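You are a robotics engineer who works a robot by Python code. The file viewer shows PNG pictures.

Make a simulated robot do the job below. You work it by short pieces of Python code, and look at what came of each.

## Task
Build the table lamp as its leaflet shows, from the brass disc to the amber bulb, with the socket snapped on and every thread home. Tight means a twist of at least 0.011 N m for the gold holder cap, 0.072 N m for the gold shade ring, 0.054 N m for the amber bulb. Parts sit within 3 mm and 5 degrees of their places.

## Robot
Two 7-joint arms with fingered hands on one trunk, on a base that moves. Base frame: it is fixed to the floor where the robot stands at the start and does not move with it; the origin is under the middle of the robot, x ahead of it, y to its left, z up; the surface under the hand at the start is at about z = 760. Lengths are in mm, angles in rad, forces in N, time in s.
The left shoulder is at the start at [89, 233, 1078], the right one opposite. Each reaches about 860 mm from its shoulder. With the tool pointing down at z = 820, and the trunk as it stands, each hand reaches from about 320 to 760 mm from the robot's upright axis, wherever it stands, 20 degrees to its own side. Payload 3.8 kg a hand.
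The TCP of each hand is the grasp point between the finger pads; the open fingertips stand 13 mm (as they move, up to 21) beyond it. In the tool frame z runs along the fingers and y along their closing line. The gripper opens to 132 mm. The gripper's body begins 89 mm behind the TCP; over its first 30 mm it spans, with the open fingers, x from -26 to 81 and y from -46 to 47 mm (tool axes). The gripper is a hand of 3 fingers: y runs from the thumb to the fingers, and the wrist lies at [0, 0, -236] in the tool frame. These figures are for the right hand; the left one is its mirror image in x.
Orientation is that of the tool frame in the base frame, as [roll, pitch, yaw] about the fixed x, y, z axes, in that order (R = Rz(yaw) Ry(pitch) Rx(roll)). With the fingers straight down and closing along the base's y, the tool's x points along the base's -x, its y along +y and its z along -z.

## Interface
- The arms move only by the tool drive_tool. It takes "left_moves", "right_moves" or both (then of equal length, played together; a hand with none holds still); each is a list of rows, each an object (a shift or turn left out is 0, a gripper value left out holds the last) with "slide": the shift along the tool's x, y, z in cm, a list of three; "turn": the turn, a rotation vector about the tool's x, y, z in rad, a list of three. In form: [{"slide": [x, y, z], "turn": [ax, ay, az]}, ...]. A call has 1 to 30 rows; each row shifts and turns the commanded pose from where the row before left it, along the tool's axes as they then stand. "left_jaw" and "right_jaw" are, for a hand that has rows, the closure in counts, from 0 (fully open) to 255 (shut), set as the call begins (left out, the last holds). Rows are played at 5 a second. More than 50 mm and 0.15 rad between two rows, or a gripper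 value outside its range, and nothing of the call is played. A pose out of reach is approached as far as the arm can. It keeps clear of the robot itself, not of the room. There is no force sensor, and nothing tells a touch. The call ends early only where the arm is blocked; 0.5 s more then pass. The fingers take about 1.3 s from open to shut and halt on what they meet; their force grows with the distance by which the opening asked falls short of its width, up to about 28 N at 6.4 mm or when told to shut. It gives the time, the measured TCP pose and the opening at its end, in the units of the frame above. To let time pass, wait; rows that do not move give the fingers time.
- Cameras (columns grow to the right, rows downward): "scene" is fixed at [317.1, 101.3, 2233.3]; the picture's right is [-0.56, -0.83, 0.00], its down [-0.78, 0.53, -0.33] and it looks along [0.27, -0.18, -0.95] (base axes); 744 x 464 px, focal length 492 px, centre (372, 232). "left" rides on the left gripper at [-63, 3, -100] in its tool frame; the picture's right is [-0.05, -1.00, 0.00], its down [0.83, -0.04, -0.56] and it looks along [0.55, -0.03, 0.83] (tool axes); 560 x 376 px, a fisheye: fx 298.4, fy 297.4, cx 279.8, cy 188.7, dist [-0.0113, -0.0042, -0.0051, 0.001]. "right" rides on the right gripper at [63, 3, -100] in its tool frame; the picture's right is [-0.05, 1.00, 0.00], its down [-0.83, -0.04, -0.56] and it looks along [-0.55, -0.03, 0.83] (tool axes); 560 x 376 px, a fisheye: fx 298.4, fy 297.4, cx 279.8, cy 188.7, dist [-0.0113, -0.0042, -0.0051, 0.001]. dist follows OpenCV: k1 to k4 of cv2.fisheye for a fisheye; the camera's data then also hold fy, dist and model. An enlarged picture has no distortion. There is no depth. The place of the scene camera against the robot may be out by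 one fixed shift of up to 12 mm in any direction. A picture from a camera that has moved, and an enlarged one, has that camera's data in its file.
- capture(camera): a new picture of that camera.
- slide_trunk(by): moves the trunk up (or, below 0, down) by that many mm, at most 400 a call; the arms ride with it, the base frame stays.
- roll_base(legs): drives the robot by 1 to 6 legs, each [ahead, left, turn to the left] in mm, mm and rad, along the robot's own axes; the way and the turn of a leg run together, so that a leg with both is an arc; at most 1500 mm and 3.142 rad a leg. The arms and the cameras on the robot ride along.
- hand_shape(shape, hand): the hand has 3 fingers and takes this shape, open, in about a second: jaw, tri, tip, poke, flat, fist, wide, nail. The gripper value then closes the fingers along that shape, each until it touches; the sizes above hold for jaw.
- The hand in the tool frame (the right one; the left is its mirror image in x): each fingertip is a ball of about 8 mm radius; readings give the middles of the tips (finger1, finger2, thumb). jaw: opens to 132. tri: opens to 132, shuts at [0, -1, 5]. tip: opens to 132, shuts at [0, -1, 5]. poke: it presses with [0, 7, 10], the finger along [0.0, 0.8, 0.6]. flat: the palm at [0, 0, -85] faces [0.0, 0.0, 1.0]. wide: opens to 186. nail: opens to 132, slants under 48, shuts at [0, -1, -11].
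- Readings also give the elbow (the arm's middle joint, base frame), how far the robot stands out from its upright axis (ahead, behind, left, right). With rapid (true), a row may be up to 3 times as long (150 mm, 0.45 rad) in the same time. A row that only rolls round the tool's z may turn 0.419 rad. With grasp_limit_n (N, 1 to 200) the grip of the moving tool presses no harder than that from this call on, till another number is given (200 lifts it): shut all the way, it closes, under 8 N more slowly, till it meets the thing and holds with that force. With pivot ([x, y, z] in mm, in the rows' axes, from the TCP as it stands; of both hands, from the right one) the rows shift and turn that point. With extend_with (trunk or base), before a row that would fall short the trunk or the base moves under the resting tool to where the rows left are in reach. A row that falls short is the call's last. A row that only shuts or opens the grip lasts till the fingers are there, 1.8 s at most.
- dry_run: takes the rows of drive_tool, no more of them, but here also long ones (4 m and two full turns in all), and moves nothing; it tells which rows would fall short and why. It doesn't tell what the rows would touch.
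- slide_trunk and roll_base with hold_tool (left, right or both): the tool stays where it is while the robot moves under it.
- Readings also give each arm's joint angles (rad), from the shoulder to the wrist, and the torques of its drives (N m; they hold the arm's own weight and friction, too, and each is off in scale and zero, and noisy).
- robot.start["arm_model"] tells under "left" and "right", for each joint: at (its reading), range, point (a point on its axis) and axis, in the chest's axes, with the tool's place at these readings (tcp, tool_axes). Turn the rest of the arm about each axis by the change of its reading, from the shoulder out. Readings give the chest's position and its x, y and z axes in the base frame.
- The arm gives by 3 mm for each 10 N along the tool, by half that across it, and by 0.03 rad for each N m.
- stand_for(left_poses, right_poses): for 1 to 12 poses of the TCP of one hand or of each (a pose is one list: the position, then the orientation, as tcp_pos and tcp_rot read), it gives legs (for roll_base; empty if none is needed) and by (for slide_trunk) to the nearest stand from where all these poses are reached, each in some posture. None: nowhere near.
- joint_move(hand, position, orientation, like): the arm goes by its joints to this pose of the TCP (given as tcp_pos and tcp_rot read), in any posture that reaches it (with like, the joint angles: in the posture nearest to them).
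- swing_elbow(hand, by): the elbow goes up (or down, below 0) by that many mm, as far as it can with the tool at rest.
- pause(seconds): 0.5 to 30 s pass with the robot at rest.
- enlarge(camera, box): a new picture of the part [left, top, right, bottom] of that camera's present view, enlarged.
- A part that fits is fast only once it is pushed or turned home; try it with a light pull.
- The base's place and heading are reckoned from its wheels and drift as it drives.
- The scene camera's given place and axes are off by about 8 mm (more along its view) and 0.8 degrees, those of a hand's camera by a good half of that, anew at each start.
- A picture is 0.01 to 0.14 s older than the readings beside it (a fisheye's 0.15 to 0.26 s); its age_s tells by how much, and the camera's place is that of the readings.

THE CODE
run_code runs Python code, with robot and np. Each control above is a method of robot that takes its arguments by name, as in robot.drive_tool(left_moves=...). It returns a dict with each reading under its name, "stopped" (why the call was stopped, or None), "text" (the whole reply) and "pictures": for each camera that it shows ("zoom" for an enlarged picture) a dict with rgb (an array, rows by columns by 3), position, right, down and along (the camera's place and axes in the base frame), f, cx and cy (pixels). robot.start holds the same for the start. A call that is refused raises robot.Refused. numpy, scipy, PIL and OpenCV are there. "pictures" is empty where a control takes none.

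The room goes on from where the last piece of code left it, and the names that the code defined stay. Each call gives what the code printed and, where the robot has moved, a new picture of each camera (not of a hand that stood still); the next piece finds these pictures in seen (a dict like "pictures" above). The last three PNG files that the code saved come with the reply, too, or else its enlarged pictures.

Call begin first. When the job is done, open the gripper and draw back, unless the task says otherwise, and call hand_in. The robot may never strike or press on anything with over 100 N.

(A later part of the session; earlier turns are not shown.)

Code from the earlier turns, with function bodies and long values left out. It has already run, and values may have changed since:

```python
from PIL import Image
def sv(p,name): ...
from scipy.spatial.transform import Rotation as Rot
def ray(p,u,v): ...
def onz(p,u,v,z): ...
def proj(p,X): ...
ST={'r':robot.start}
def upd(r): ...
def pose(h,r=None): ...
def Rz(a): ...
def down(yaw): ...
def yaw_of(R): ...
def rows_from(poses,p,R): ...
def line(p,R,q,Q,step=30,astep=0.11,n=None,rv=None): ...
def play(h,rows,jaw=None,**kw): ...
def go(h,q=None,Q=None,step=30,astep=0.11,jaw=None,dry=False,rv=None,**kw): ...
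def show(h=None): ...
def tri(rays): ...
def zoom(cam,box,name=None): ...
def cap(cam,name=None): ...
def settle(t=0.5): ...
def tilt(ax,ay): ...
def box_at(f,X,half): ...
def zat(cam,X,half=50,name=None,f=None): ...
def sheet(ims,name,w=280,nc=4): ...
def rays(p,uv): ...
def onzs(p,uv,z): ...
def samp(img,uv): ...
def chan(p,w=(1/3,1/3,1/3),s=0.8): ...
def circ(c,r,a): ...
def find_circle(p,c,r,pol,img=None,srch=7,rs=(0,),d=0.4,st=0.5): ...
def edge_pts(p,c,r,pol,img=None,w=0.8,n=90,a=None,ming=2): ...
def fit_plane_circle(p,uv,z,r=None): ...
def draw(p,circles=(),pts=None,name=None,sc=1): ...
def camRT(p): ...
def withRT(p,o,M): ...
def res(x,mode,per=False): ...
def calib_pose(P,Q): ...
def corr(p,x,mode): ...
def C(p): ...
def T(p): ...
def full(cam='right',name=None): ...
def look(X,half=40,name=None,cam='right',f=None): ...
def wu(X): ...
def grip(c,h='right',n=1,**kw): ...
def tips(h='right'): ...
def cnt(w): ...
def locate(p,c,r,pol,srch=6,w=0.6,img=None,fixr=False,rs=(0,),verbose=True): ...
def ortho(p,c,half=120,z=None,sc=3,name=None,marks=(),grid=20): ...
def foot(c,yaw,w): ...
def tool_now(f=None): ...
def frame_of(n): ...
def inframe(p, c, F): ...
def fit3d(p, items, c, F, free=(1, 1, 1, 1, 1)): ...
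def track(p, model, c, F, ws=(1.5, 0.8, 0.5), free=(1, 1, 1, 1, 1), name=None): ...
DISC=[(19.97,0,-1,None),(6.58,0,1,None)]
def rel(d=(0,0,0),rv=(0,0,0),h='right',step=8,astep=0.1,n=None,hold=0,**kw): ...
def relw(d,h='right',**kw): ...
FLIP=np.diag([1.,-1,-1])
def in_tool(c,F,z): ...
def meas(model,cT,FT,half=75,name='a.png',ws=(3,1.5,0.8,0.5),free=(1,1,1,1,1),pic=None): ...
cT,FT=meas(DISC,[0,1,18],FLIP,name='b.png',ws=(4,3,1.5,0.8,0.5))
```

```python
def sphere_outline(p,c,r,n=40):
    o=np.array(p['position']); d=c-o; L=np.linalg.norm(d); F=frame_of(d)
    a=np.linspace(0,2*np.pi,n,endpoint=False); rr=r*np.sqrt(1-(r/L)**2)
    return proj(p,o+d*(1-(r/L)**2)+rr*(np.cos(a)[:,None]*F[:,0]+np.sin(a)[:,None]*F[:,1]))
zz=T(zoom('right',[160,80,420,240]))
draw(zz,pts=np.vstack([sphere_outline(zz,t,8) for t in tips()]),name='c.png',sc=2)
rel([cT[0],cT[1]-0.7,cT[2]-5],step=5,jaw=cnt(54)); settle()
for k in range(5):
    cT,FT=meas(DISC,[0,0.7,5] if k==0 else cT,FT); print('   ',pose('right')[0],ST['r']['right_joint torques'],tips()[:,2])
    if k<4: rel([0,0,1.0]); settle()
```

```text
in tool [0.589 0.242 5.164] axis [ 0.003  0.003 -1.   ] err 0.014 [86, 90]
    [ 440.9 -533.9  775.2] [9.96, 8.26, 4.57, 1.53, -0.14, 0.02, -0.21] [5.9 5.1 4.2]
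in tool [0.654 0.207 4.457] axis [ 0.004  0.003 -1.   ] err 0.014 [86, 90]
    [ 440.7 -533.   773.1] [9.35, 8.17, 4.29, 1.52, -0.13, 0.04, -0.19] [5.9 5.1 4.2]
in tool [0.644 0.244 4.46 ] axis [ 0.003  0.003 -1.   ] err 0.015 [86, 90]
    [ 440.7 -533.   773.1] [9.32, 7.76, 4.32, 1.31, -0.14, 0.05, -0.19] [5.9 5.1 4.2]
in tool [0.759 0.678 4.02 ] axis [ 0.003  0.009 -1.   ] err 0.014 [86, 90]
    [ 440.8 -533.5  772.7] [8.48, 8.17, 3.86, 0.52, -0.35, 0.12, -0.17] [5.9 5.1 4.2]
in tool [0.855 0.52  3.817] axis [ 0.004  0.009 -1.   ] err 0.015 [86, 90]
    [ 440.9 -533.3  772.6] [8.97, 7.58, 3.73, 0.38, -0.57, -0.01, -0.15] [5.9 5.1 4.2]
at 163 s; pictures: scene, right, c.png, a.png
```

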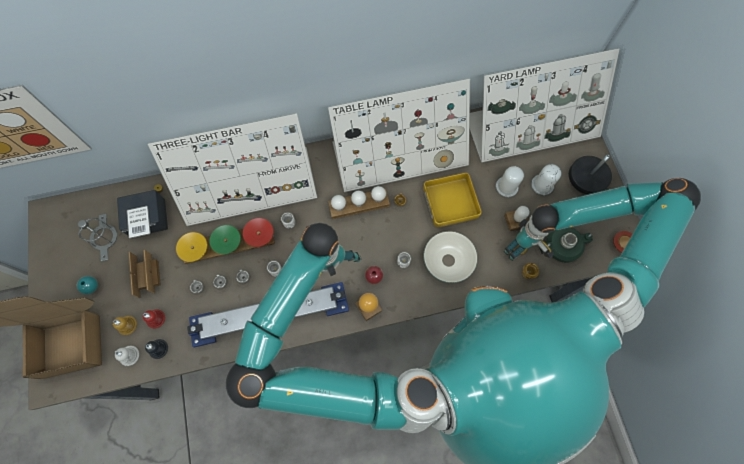

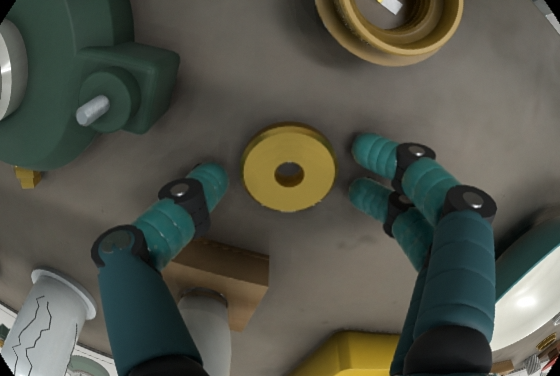

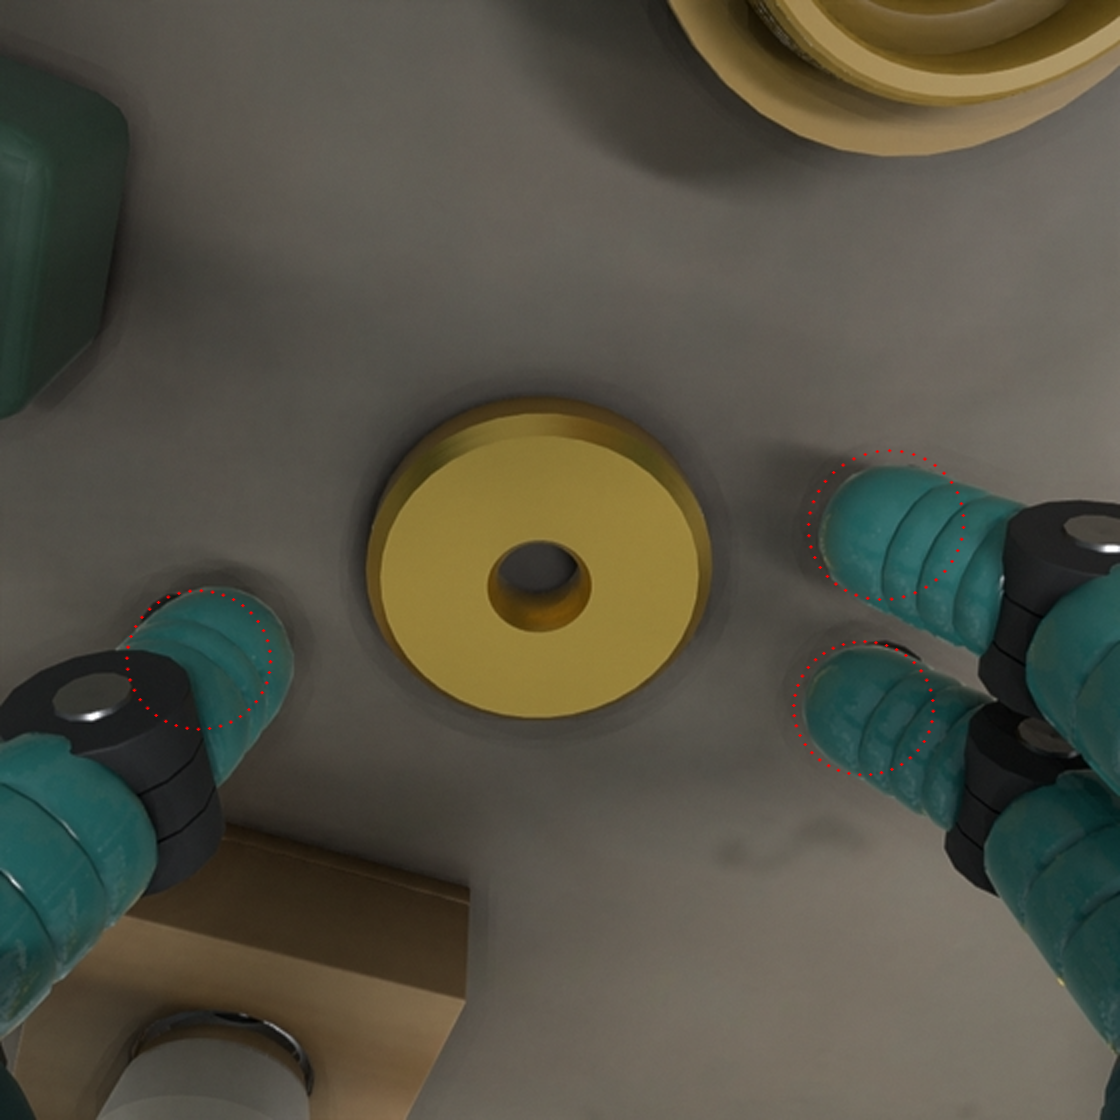

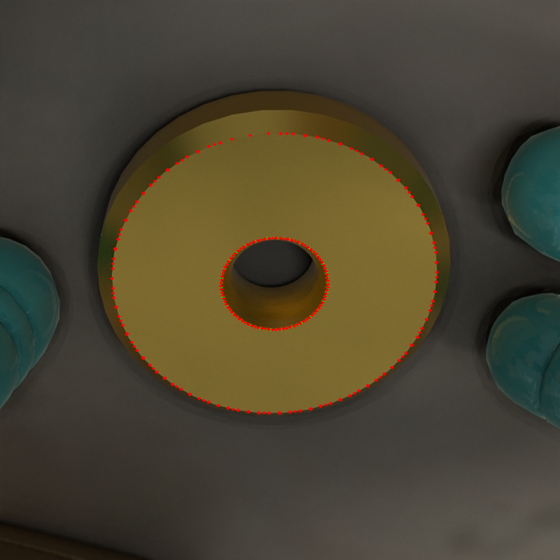

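```python
relw([0,0,30],step=10); upd(robot.hand_shape(shape='nail',hand='right')); 
ims=[]
for w in (56,52,48):
    grip(cnt(w),n=2); settle(); print(w,ST['r']['right_grip_width'],tips().tolist())
    zz=T(zoom('right',[170,100,400,260]))
    ims.append(draw(zz,pts=np.vstack([sphere_outline(zz,t,8) for t in tips()]),sc=1.5))
for n,i in zip('abc',ims): Image.fromarray(i).save(n+'.png')
```

```text
56 56.2 [[11.6, 36.2, -5.7], [-12.2, 35.8, -4.8], [-0.6, -36.8, -6.9]]
52 52.5 [[12.0, 34.1, -8.5], [-12.2, 34.4, -8.9], [0.4, -35.4, -8.5]]
48 49.1 [[12.2, 31.5, -10.2], [-11.7, 32.7, -9.2], [0.0, -33.2, -12.3]]
at 170 s; pictures: scene, right, a.png, b.png, c.png
```

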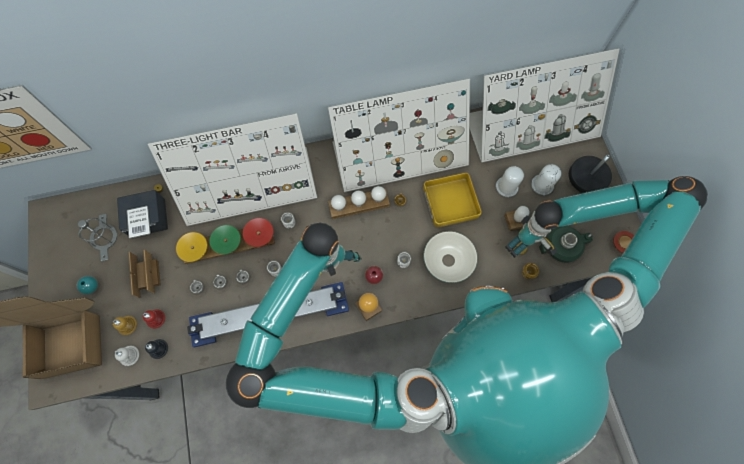

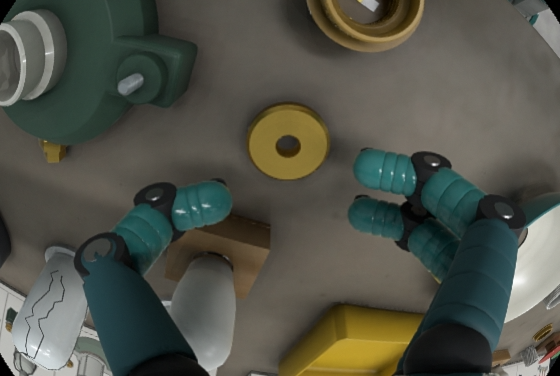

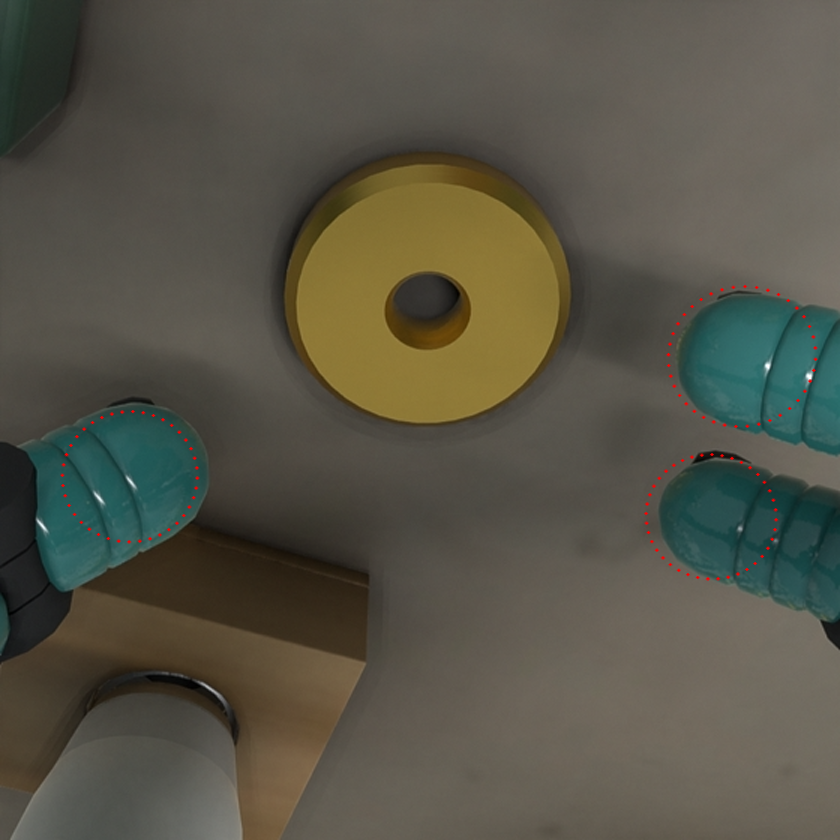

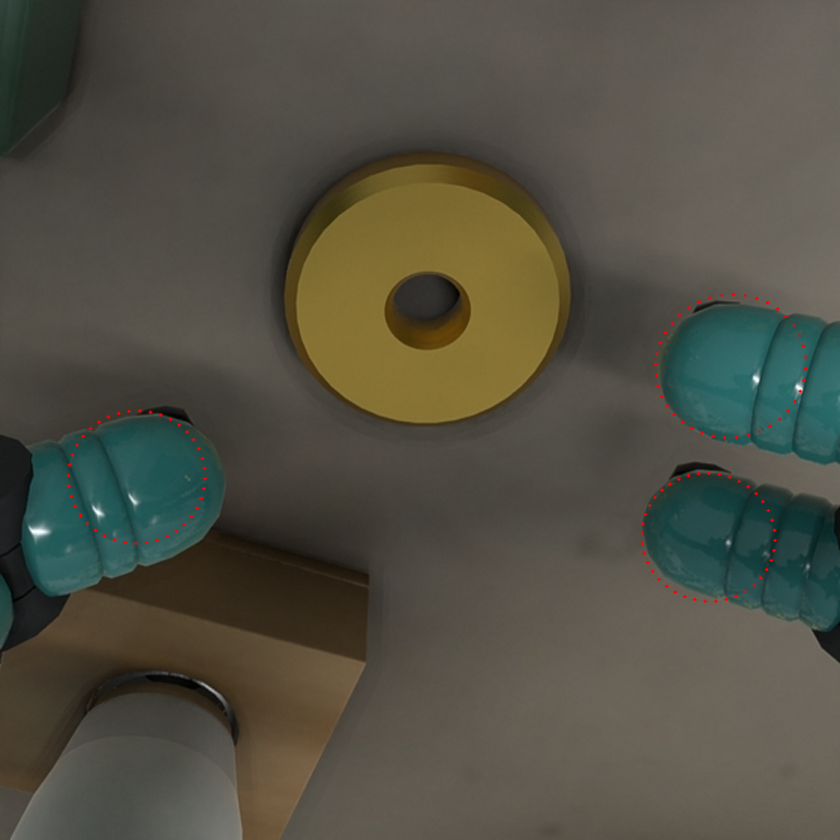

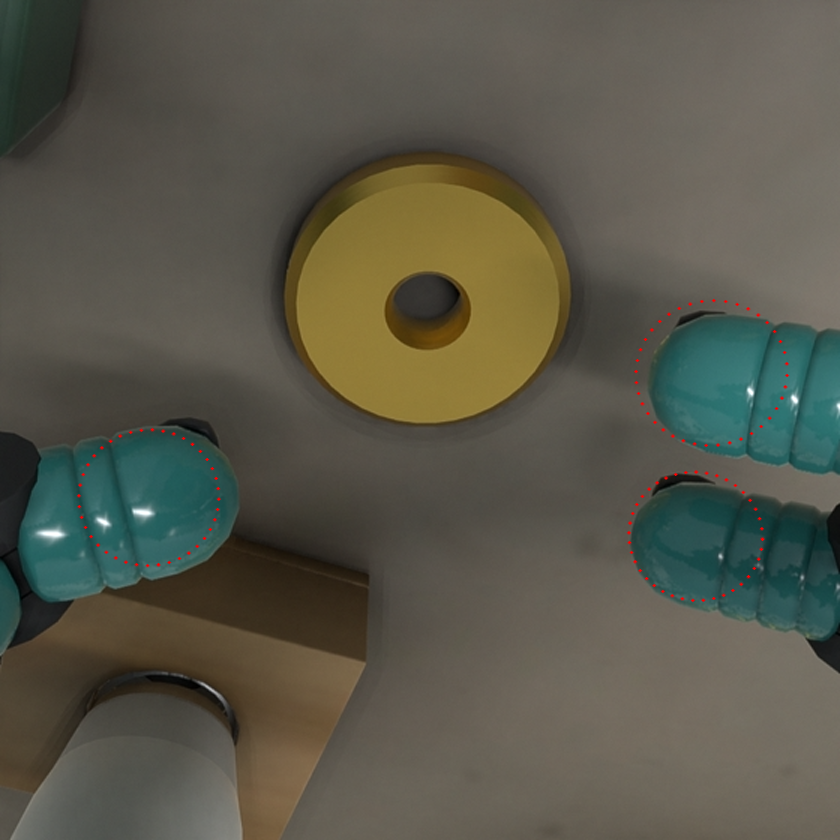

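```python
cT,FT=meas(DISC,[0.8,0.5,33],FLIP,ws=(4,3,1.5,0.8,0.5))
rel([cT[0],cT[1]-1.8,cT[2]-6],step=8); settle()
cT,FT=meas(DISC,[0,1.8,6],FT)
rel([cT[0],cT[1]-1.8,cT[2]+6],step=4); settle()
cT,FT=meas(DISC,[0,1.8,-6],FT);print('   ',pose('right')[0],ST['r']['right_joint torques'],tips()[:,2])
for k in range(3):
    rel([0,0,1.5]); settle(); z0=cT[2]
    cT,FT=meas(DISC,cT,FT); print('   ',pose('right')[0],ST['r']['right_joint torques'],tips()[:,2])
    if z0-cT[2]<0.5 and k>0: break
```

```text
in tool [ 1.447  0.686 31.083] axis [ 0.004  0.003 -1.   ] err 0.018 [90, 90]
in tool [-0.735  2.154  6.74 ] axis [ 0.003  0.003 -1.   ] err 0.016 [88, 90]
in tool [ 0.834  2.553 -6.14 ] axis [ 0.004  0.003 -1.   ] err 0.017 [84, 90]
    [ 441.3 -536.1  763.9] [9.6, 8.12, 4.62, 1.54, -0.13, 0.04, -0.18] [-10.2  -9.2 -12.3]
in tool [ 0.314  0.83  -7.674] axis [ 0.004  0.003 -1.   ] err 0.015 [84, 90]
    [ 439.3 -534.5  762.6] [9.56, 8.36, 4.41, 1.67, -0.15, 0.01, -0.2] [-10.2  -9.2 -12.3]
in tool [ 0.41   0.969 -9.107] axis [ 0.003  0.003 -1.   ] err 0.014 [84, 90]
    [ 441.1 -533.8  761.2] [9.67, 7.91, 4.42, 1.54, -0.16, 0.04, -0.17] [-10.2  -9.2 -12.3]
in tool [  0.383   0.87  -11.163] axis [ 0.003  0.003 -1.   ] err 0.017 [84, 90]
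    [ 439.3 -534.1  759.9] [9.78, 8.44, 4.43, 1.84, -0.12, 0.03, -0.21] [-10.2  -9.2 -12.3]
at 177 s; pictures: scene, right, a.png
```

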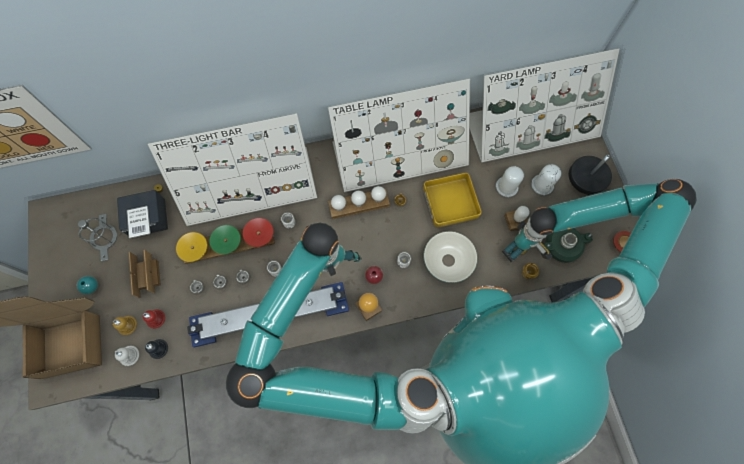

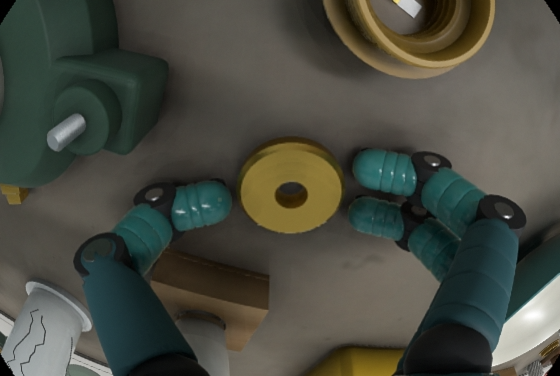

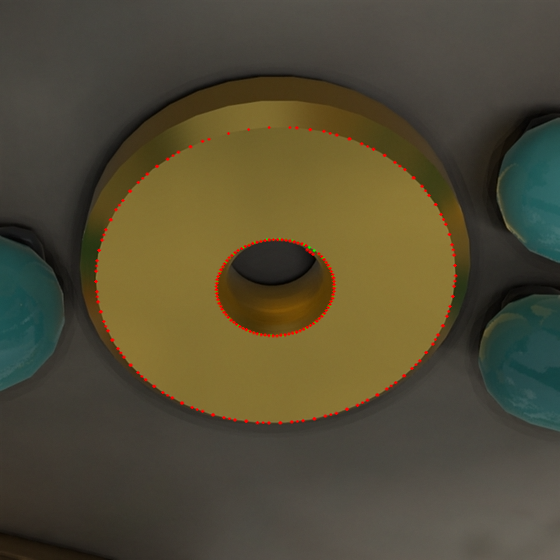

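```python
for k in range(3):
    rel([0,0,1.0]); settle(); z0=cT[2]
    cT,FT=meas(DISC,cT,FT); print('   ',pose('right')[0],ST['r']['right_joint torques'],tips()[:,2])
    if z0-cT[2]<0.5: break
grip(255,n=2,grasp_limit_n=5); settle(); print(ST['r']['right_grip_width'],tips().tolist())
cT,FT=meas(DISC,cT,FT,name='b.png')
relw([0,0,8],step=8); settle(); print(ST['r']['right_grip_width'],tips().tolist())
cT,FT=meas(DISC,cT,FT,name='c.png')
```

```text
in tool [  0.586   2.323 -12.059] axis [ 0.003  0.003 -1.   ] err 0.015 [84, 90]
    [ 440.6 -534.1  757.8] [9.43, 8.28, 4.28, 1.55, -0.13, 0.04, -0.19] [-10.2  -9.2 -12.3]
in tool [  0.604   2.339 -12.085] axis [ 0.003  0.003 -1.   ] err 0.017 [83, 90]
    [ 440.6 -534.1  757.8] [9.63, 7.85, 4.38, 1.57, -0.14, 0.05, -0.17] [-10.2  -9.2 -12.3]
36.6 [[12.9, 26.0, -10.8], [-12.0, 26.2, -11.3], [1.2, -27.9, -12.2]]
in tool [  0.605   1.25  -12.714] axis [ 0.004  0.002 -1.   ] err 0.017 [84, 90]
35.9 [[12.9, 26.0, -10.8], [-12.2, 24.5, -11.5], [-0.3, -26.3, -12.1]]
in tool [  0.157   0.491 -10.016] axis [ 0.024 -0.126 -0.992] err 0.022 [81, 90]
at 182 s; pictures: scene, right, a.png, b.png, c.png
```

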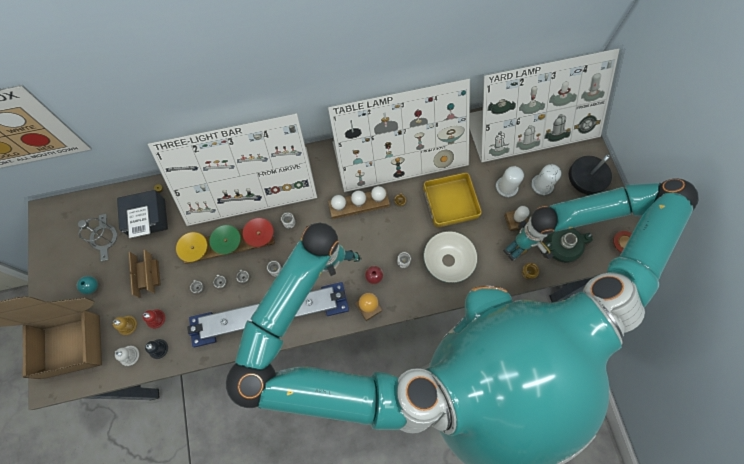

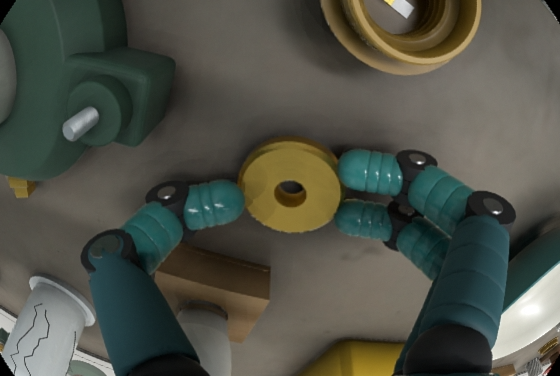

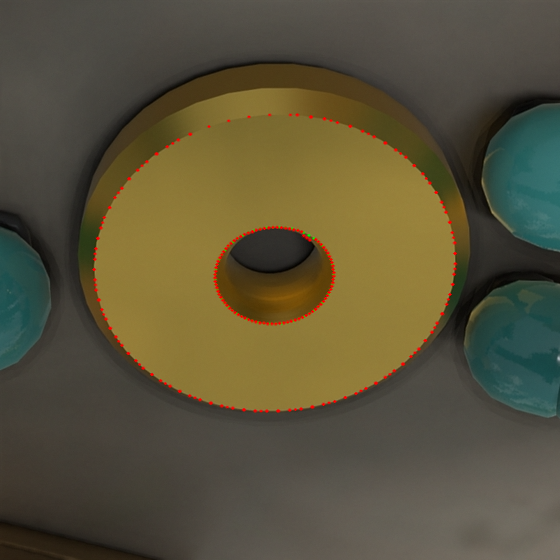

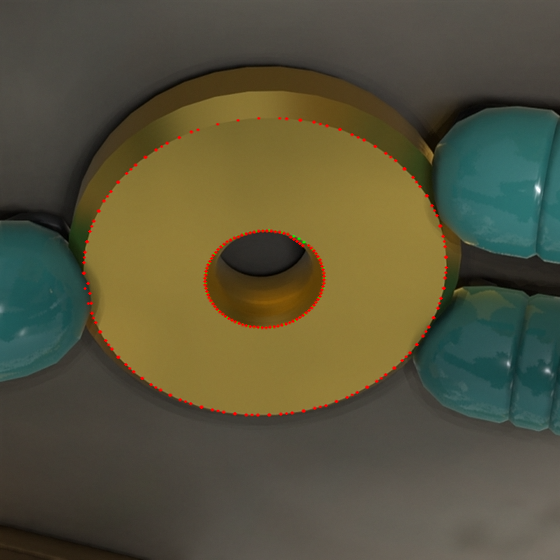

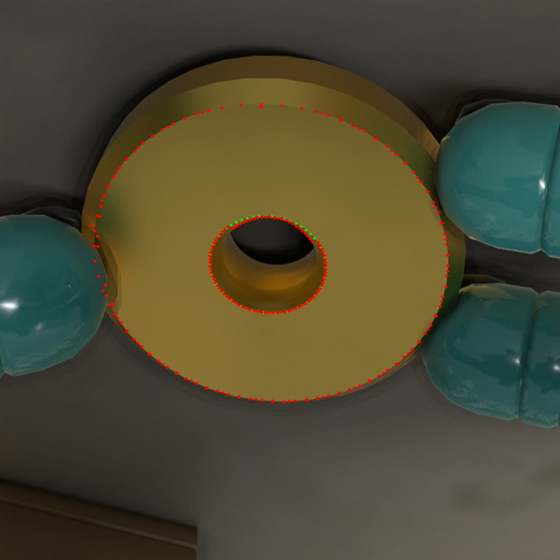

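```python
relw([0,0,-6],step=3); grip(cnt(48),n=3); settle()
cT,FT=meas(DISC,[0.5,1,-11],FLIP); print(ST['r']['right_grip_width'],tips().tolist())
# thumb (-y) goes down (+z) for a negative turn about x
rel([cT[0],cT[1]-1.3,0],rv=[-0.02,0,0],n=2); settle()
for k in range(5):
    cT,FT=meas(DISC,cT,FT); print('   ',pose('right')[0],ST['r']['right_joint torques'],tips()[:,2])
    if ST['r']['right_joint torques'][3]<0.9: break
    rel([0,0,1.2]); settle()
```

```text
in tool [  0.181   1.447 -10.965] axis [ 0.002  0.002 -1.   ] err 0.015 [84, 90]
48.9 [[11.8, 31.9, -10.4], [-12.0, 33.0, -11.4], [0.1, -32.3, -12.1]]
in tool [ -0.937   2.657 -10.904] axis [ 0.006  0.022 -1.   ] err 0.015 [84, 90]
    [ 440.9 -535.7  759. ] [9.91, 7.65, 4.37, 1.7, -0.15, 0.0, -0.19] [-10.4 -11.4 -12.1]
in tool [ -0.98    2.579 -11.835] axis [ 0.006  0.023 -1.   ] err 0.018 [84, 90]
    [ 440.3 -537.2  758.3] [9.71, 8.13, 4.41, 1.66, -0.12, 0.02, -0.2] [-10.4 -11.4 -12.1]
in tool [ -1.763   2.036 -12.528] axis [ 0.006  0.021 -1.   ] err 0.015 [84, 90]
    [ 439.8 -535.5  757.9] [9.56, 7.43, 4.13, 1.62, -0.02, -0.02, -0.18] [-10.4 -11.4 -12.1]
in tool [ -1.744   1.944 -12.883] axis [ 0.006  0.02  -1.   ] err 0.016 [84, 90]
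    [ 439.8 -535.4  757.5] [8.57, 7.18, 3.41, 1.35, -0.11, -0.1, -0.18] [-11.5 -11.4 -12.1]
in tool [ -1.679   1.9   -13.014] axis [ 0.005  0.017 -1.   ] err 0.015 [84, 90]
    [ 440.2 -535.9  756.2] [8.41, 6.81, 2.89, 1.19, -0.04, -0.43, -0.17] [-11.5 -11.4 -12.1]
at 191 s; pictures: scene, right, a.png
```

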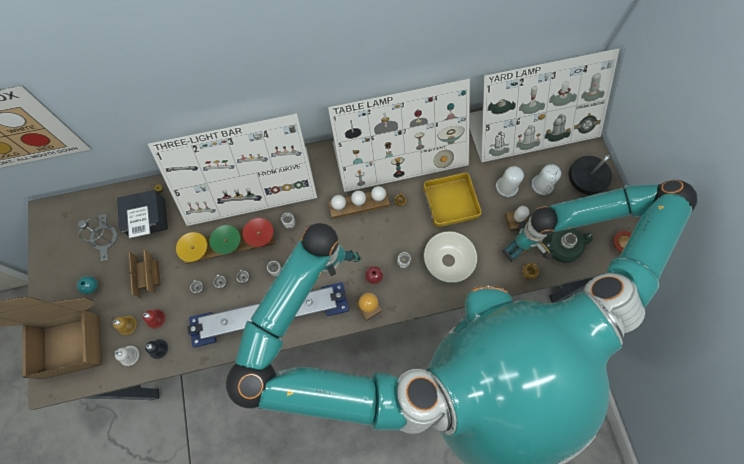

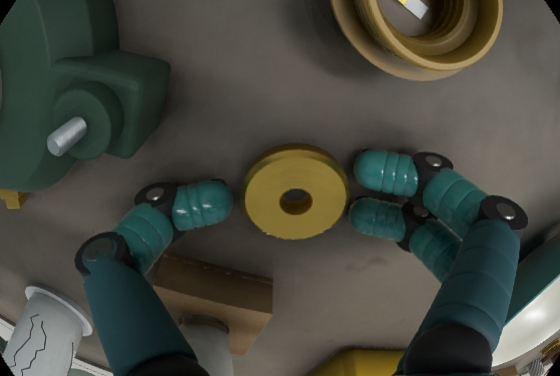

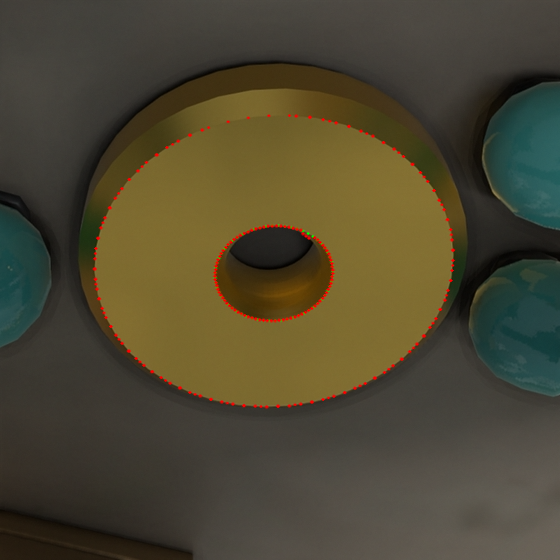

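```python
grip(255,n=3,grasp_limit_n=7); settle(); print(ST['r']['right_grip_width'],tips().tolist())
cT,FT=meas(DISC,cT,FT,name='b.png')
relw([0,0,10],step=5); settle(); print(ST['r']['right_grip_width'],tips().tolist())
cT,FT=meas(DISC,cT,FT,name='c.png')
settle(2); cT,FT=meas(DISC,cT,FT,name='c.png'); show('right')
```

```text
38.2 [[12.1, 25.7, -10.7], [-11.9, 27.5, -10.8], [-0.6, -28.0, -13.3]]
in tool [ -0.725   1.81  -14.001] axis [ 0.004  0.023 -1.   ] err 0.018 [84, 90]
36.6 [[12.1, 25.7, -10.7], [-11.5, 25.5, -10.8], [0.1, -27.5, -12.8]]
in tool [ -0.723   1.682 -12.95 ] axis [ 0.002  0.017 -1.   ] err 0.019 [83, 90]
in tool [ -0.727   1.676 -12.936] axis [ 0.002  0.017 -1.   ] err 0.020 [83, 90]
right p [ 440.7 -535.4  763.7] yaw 0.049 z [-0.009  0.019 -1.   ] w 36.6 elb [291.6, -749.3, 1149.6] q [1.033, 1.421, -1.457, 2.26, -2.032, 1.072, 2.567]
at 196 s; pictures: scene, right, b.png, c.png
```

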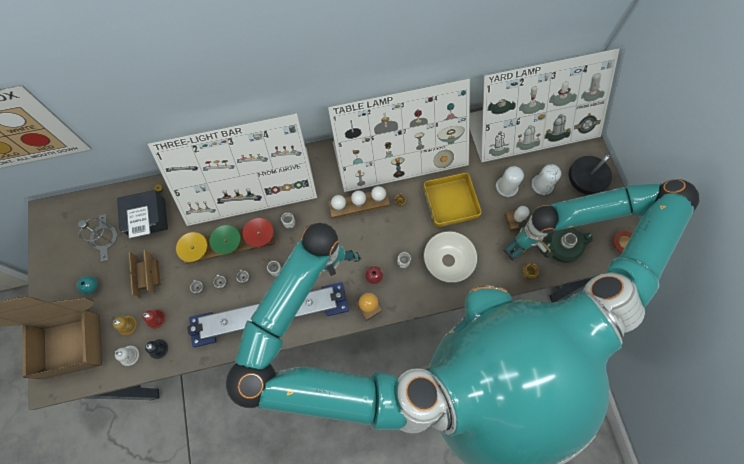

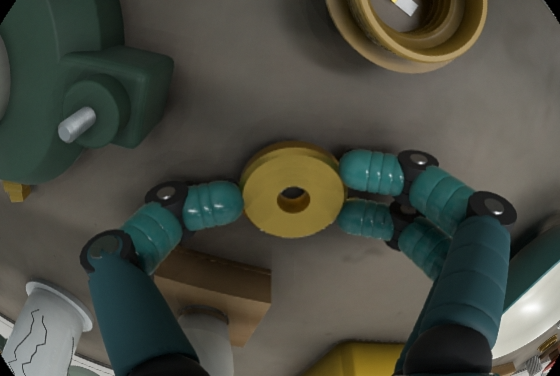

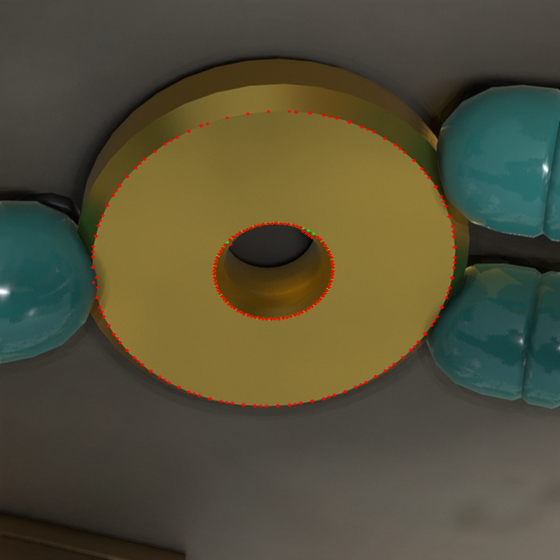

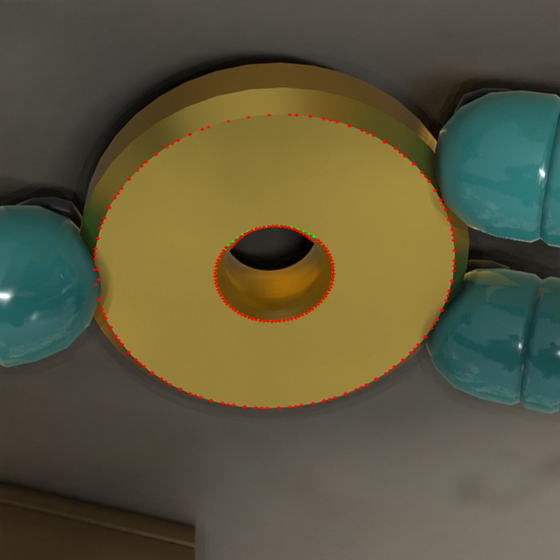

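```python
def smooth(p,R,q,Q,vmax=20,amax=0.08,rv=None):
    if rv is None: rv=Rot.from_matrix(Q@R.T).as_rotvec()
    n=int(max(2,np.ceil(1.5*np.linalg.norm(q-p)/vmax),np.ceil(1.5*np.linalg.norm(rv)/amax)))
    s=np.arange(1,n+1)/n; s=s*s*(3-2*s)
    return [(p+(q-p)*k,Rot.from_rotvec(rv*k).as_matrix()@R) for k in s]
def sgo(q=None,Q=None,vmax=20,amax=0.09,h='right',rv=None,check=True,**kw):
    p,R=pose(h); q=p if q is None else np.array(q,float); Q=R if Q is None else Q
    rows=rows_from(smooth(p,R,q,Q,vmax,amax,rv),p,R)
    if check:
        t=robot.dry_run(**{h+'_moves':rows_from(line(p,R,q,Q,n=min(30,len(rows)),rv=rv),p,R)})['text']
        if not t.startswith('every'): raise RuntimeError(t)
    return play(h,rows,**kw)
def elb(): print('elbow wu',wu(np.array(ST['r']['right_elbow'])),'q',ST['r']['right_joint angles'])
sgo([440,-540,945],vmax=18); settle(); cT,FT=meas(DISC,cT,FT); elb()
Qr=tilt(0,0)@down(-1.15)@Rot.from_rotvec([-0.017,0,0]).as_matrix()
Qm=down(-0.3)@Rot.from_rotvec([-0.017,0,0]).as_matrix()
sgo([480,-720,945],Qm); elb()
sgo(np.array([503,-879.5,945])+Qr@[35,0,0],Qr); settle(); cT,FT=meas(DISC,cT,FT); elb(); show('right')
V=look([503,-879.5,840],110,'b.png')
```

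```text
in tool [ -0.882   1.65  -12.713] axis [ 0.012  0.013 -1.   ] err 0.017 [70, 90]
elbow wu [ 489.561 -618.407] q [1.351, 1.742, -1.218, 2.466, -1.478, 1.311, 2.423]
elbow wu [ 454.308 -632.293] q [1.22, 1.888, -1.246, 1.948, -1.339, 1.248, 2.063]
in tool [  2.909   2.379 -16.488] axis [-0.087  0.1   -0.991] err 0.254 [38, 39]
elbow wu [ 466.745 -628.149] q [1.159, 1.831, -1.255, 1.482, -1.251, 1.286, 2.494]
right p [ 487.  -847.6  945.1] yaw -1.156 z [ 0.017  0.006 -1.   ] w 0.1 elb [210.1, -754.1, 1250.1] q [1.159, 1.831, -1.255, 1.482, -1.251, 1.286, 2.494]
at 208 s; pictures: scene, right, a.png, b.png
```

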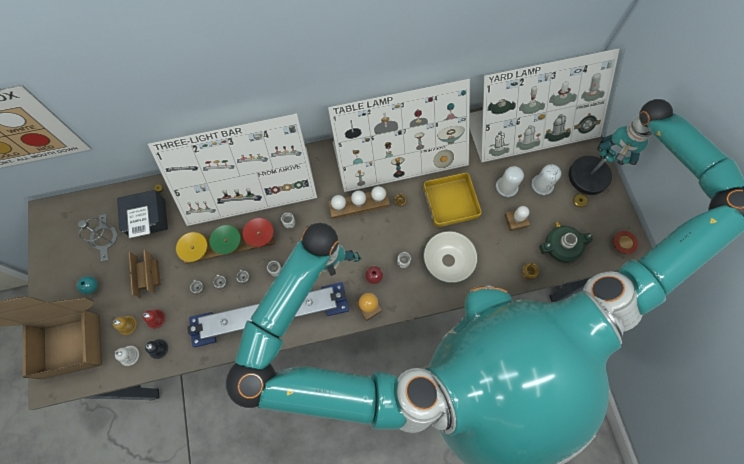

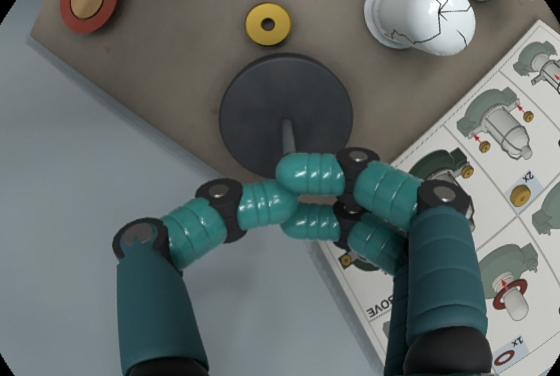

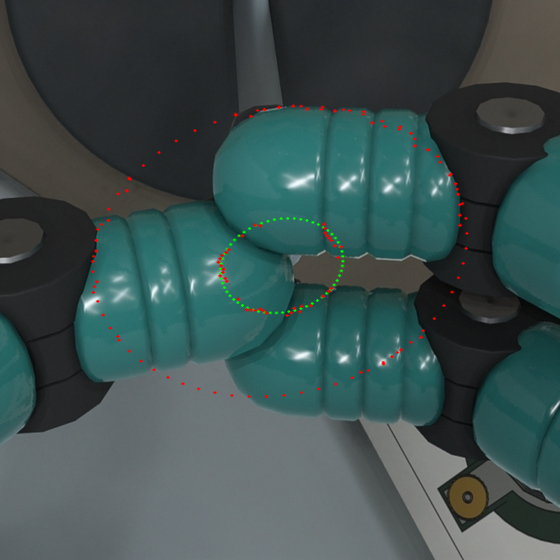

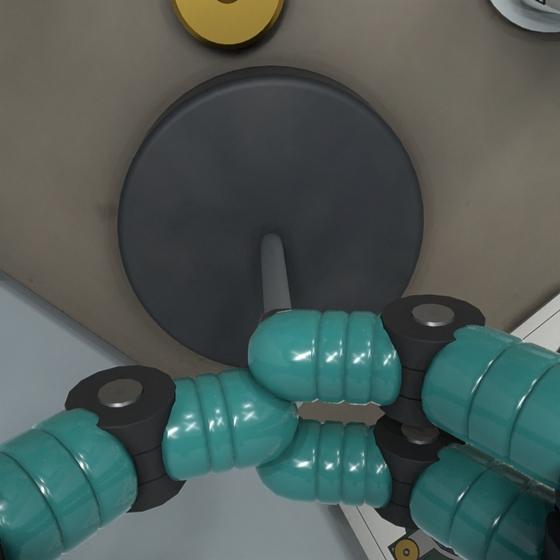

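```python
sgo([440,-800,990],down(-0.36)); grip(cnt(100),n=2); settle(); elb()
f=full(); 
zs=zoom('scene',[480,140,660,300],'a.png')
z=look([455,-795,770],50,f=f)
D,_,uv=locate(z,[455,-795,770],19.97,-1,srch=25)
D,F,e,n=track(z,DISC,D,np.eye(3),name='b.png'); print(D,F[:,2],e,n,wu(D))
sgo([330,-760,990],down(-0.36)); settle(); elb(); f=full()
ortho(f,[370,-760,760],half=180,sc=2.5,name='c.png',marks=[(D,22)]);
```

```text
elbow wu [ 411.495 -635.162] q [1.154, 2.037, -1.196, 1.78, -1.222, 1.316, 1.824]
circle [ 453.445 -796.326  770.   ] r 19.94 n 90 med 0.026
[ 453.606 -796.361  769.28 ] [-0.002  0.009  1.   ] 0.019432298731919317 [90, 90] [ 709.108 -580.16 ]
elbow wu [ 303.869 -617.127] q [1.145, 2.407, -1.358, 2.155, -1.168, 1.124, 1.759]
at 215 s; pictures: scene, right, a.png, b.png, c.png
```

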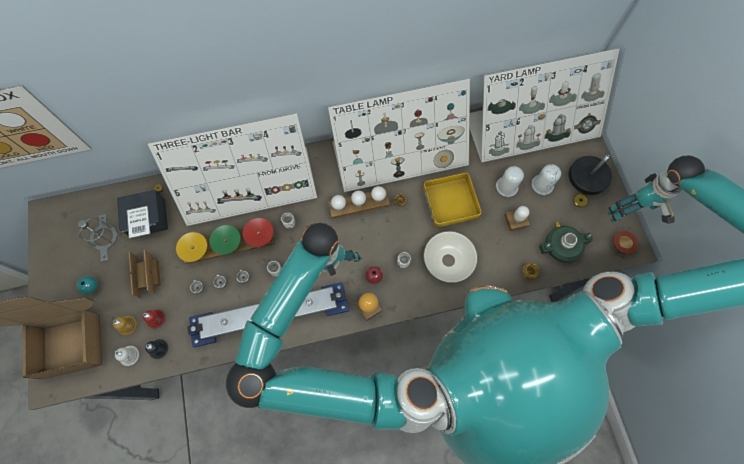

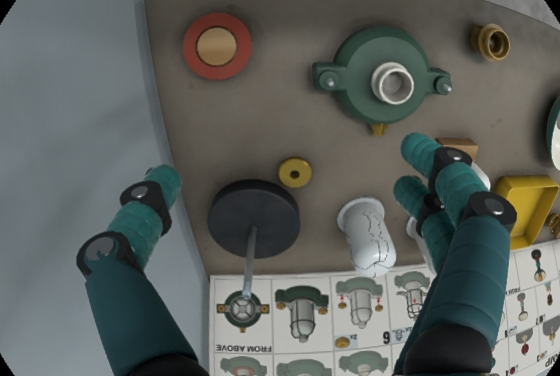

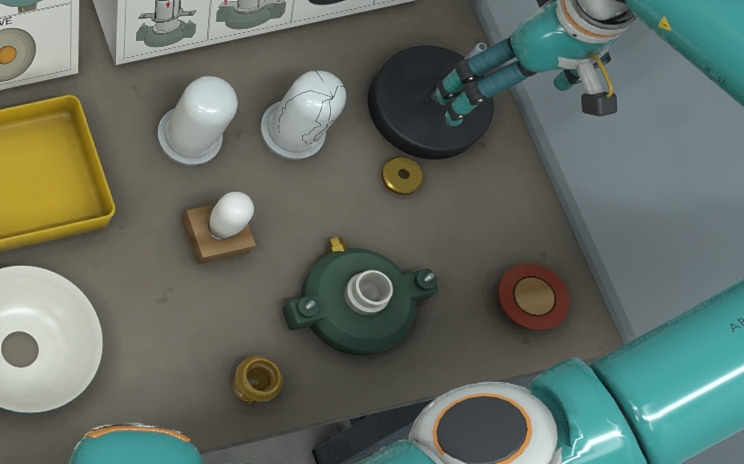

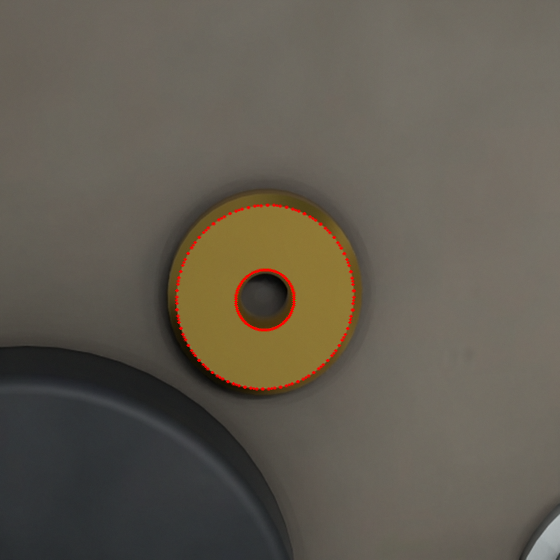

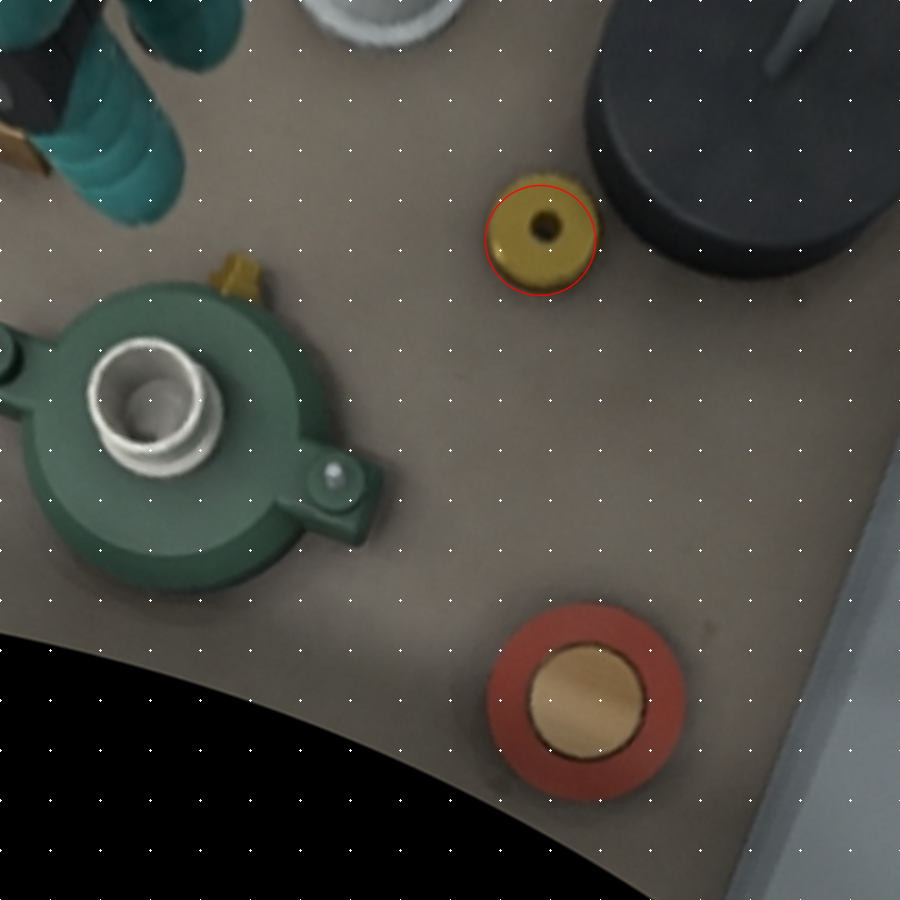

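```python
Qd=down(-0.62)@Rot.from_rotvec([-0.02,0,0]).as_matrix()
sgo([D[0],D[1],930],Qd,jaw=cnt(50)); sgo([D[0],D[1],800],Qd); settle(); elb()
t,R=tool_now(); cT,FT=meas(DISC,R.T@(D-t),R.T,ws=(4,3,1.5,0.8,0.5))
def nail_down(cT,FT,y0=1.5):
    rel([cT[0],cT[1]-y0,cT[2]+6],step=6); settle()
    cT,FT=meas(DISC,[0,y0,-6],FT)
    rel([cT[0],cT[1]-y0,cT[2]+11],step=3); settle()
    cT,FT=meas(DISC,[0,y0,-11],FT); t0=np.array(ST['r']['right_joint torques'])
    rel([cT[0]*0.7,(cT[1]-y0)*0.7,cT[2]+13+2.5],n=2); settle()
    cT,FT=meas(DISC,[0,y0,-13],FT); print(np.array(ST['r']['right_joint torques'])-t0)
    return cT,FT
print(ST['r']['right_grip_width'])
```

```text
elbow wu [ 476.205 -631.579] q [0.974, 1.738, -1.426, 1.669, -1.367, 0.876, 2.143]
in tool [-1.139 -3.102 28.119] axis [ 0.001  0.029 -1.   ] err 0.018 [76, 90]
50.1
at 221 s; pictures: scene, right, a.png
```

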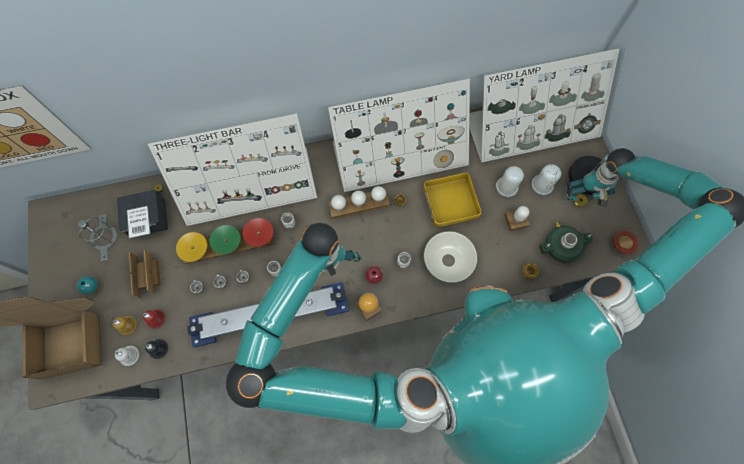

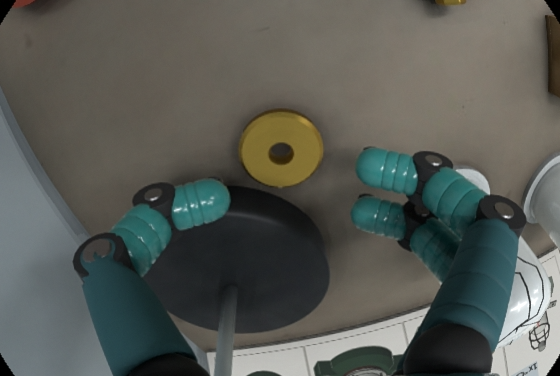

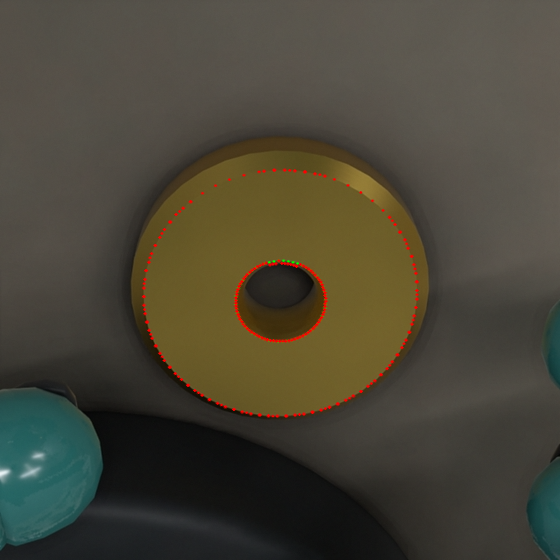

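```python
cT,FT=nail_down(cT,FT)
grip(255,n=3,grasp_limit_n=5); settle(); print(ST['r']['right_grip_width'],tips().tolist())
cT,FT=meas(DISC,cT,FT,name='b.png')
relw([0,0,7],step=4); settle(); print(ST['r']['right_grip_width'],tips().tolist(),pose('right')[0])
cT,FT=meas(DISC,cT,FT,name='c.png')
p,R=pose('right'); sgo([405,-790,p[2]],vmax=10); settle(); print(ST['r']['right_grip_width'],tips().tolist(),pose('right')[0])
cT,FT=meas(DISC,cT,FT,name='c.png')
```

```text
in tool [ 0.454  3.431 -5.151] axis [-0.001  0.027 -1.   ] err 0.024 [71, 90]
in tool [ -0.157   1.073 -10.998] axis [-0.     0.025 -1.   ] err 0.024 [68, 90]
in tool [ -0.03    2.331 -11.564] axis [-0.004  0.022 -1.   ] err 0.023 [71, 90]
[-1.89 -2.2  -1.82 -0.06 -0.3  -0.27 -0.03]
37.6 [[11.8, 25.7, -10.4], [-12.3, 25.6, -10.9], [0.1, -28.4, -12.9]]
in tool [  0.323   1.568 -13.747] axis [-0.002  0.025 -1.   ] err 0.023 [71, 90]
37.3 [[11.8, 25.7, -10.4], [-12.3, 25.6, -10.9], [0.6, -27.9, -12.0]] [ 454.2 -797.4  759.7]
in tool [  0.33    1.49  -12.854] axis [ 0.003  0.009 -1.   ] err 0.023 [70, 90]
37.3 [[11.8, 25.7, -10.4], [-12.3, 25.6, -10.9], [0.6, -27.9, -12.0]] [ 403.8 -790.4  763.3]
in tool [  0.298   1.487 -12.757] axis [ 0.004  0.007 -1.   ] err 0.028 [69, 90]
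at 231 s; pictures: scene, right, a.png, b.png, c.png
```

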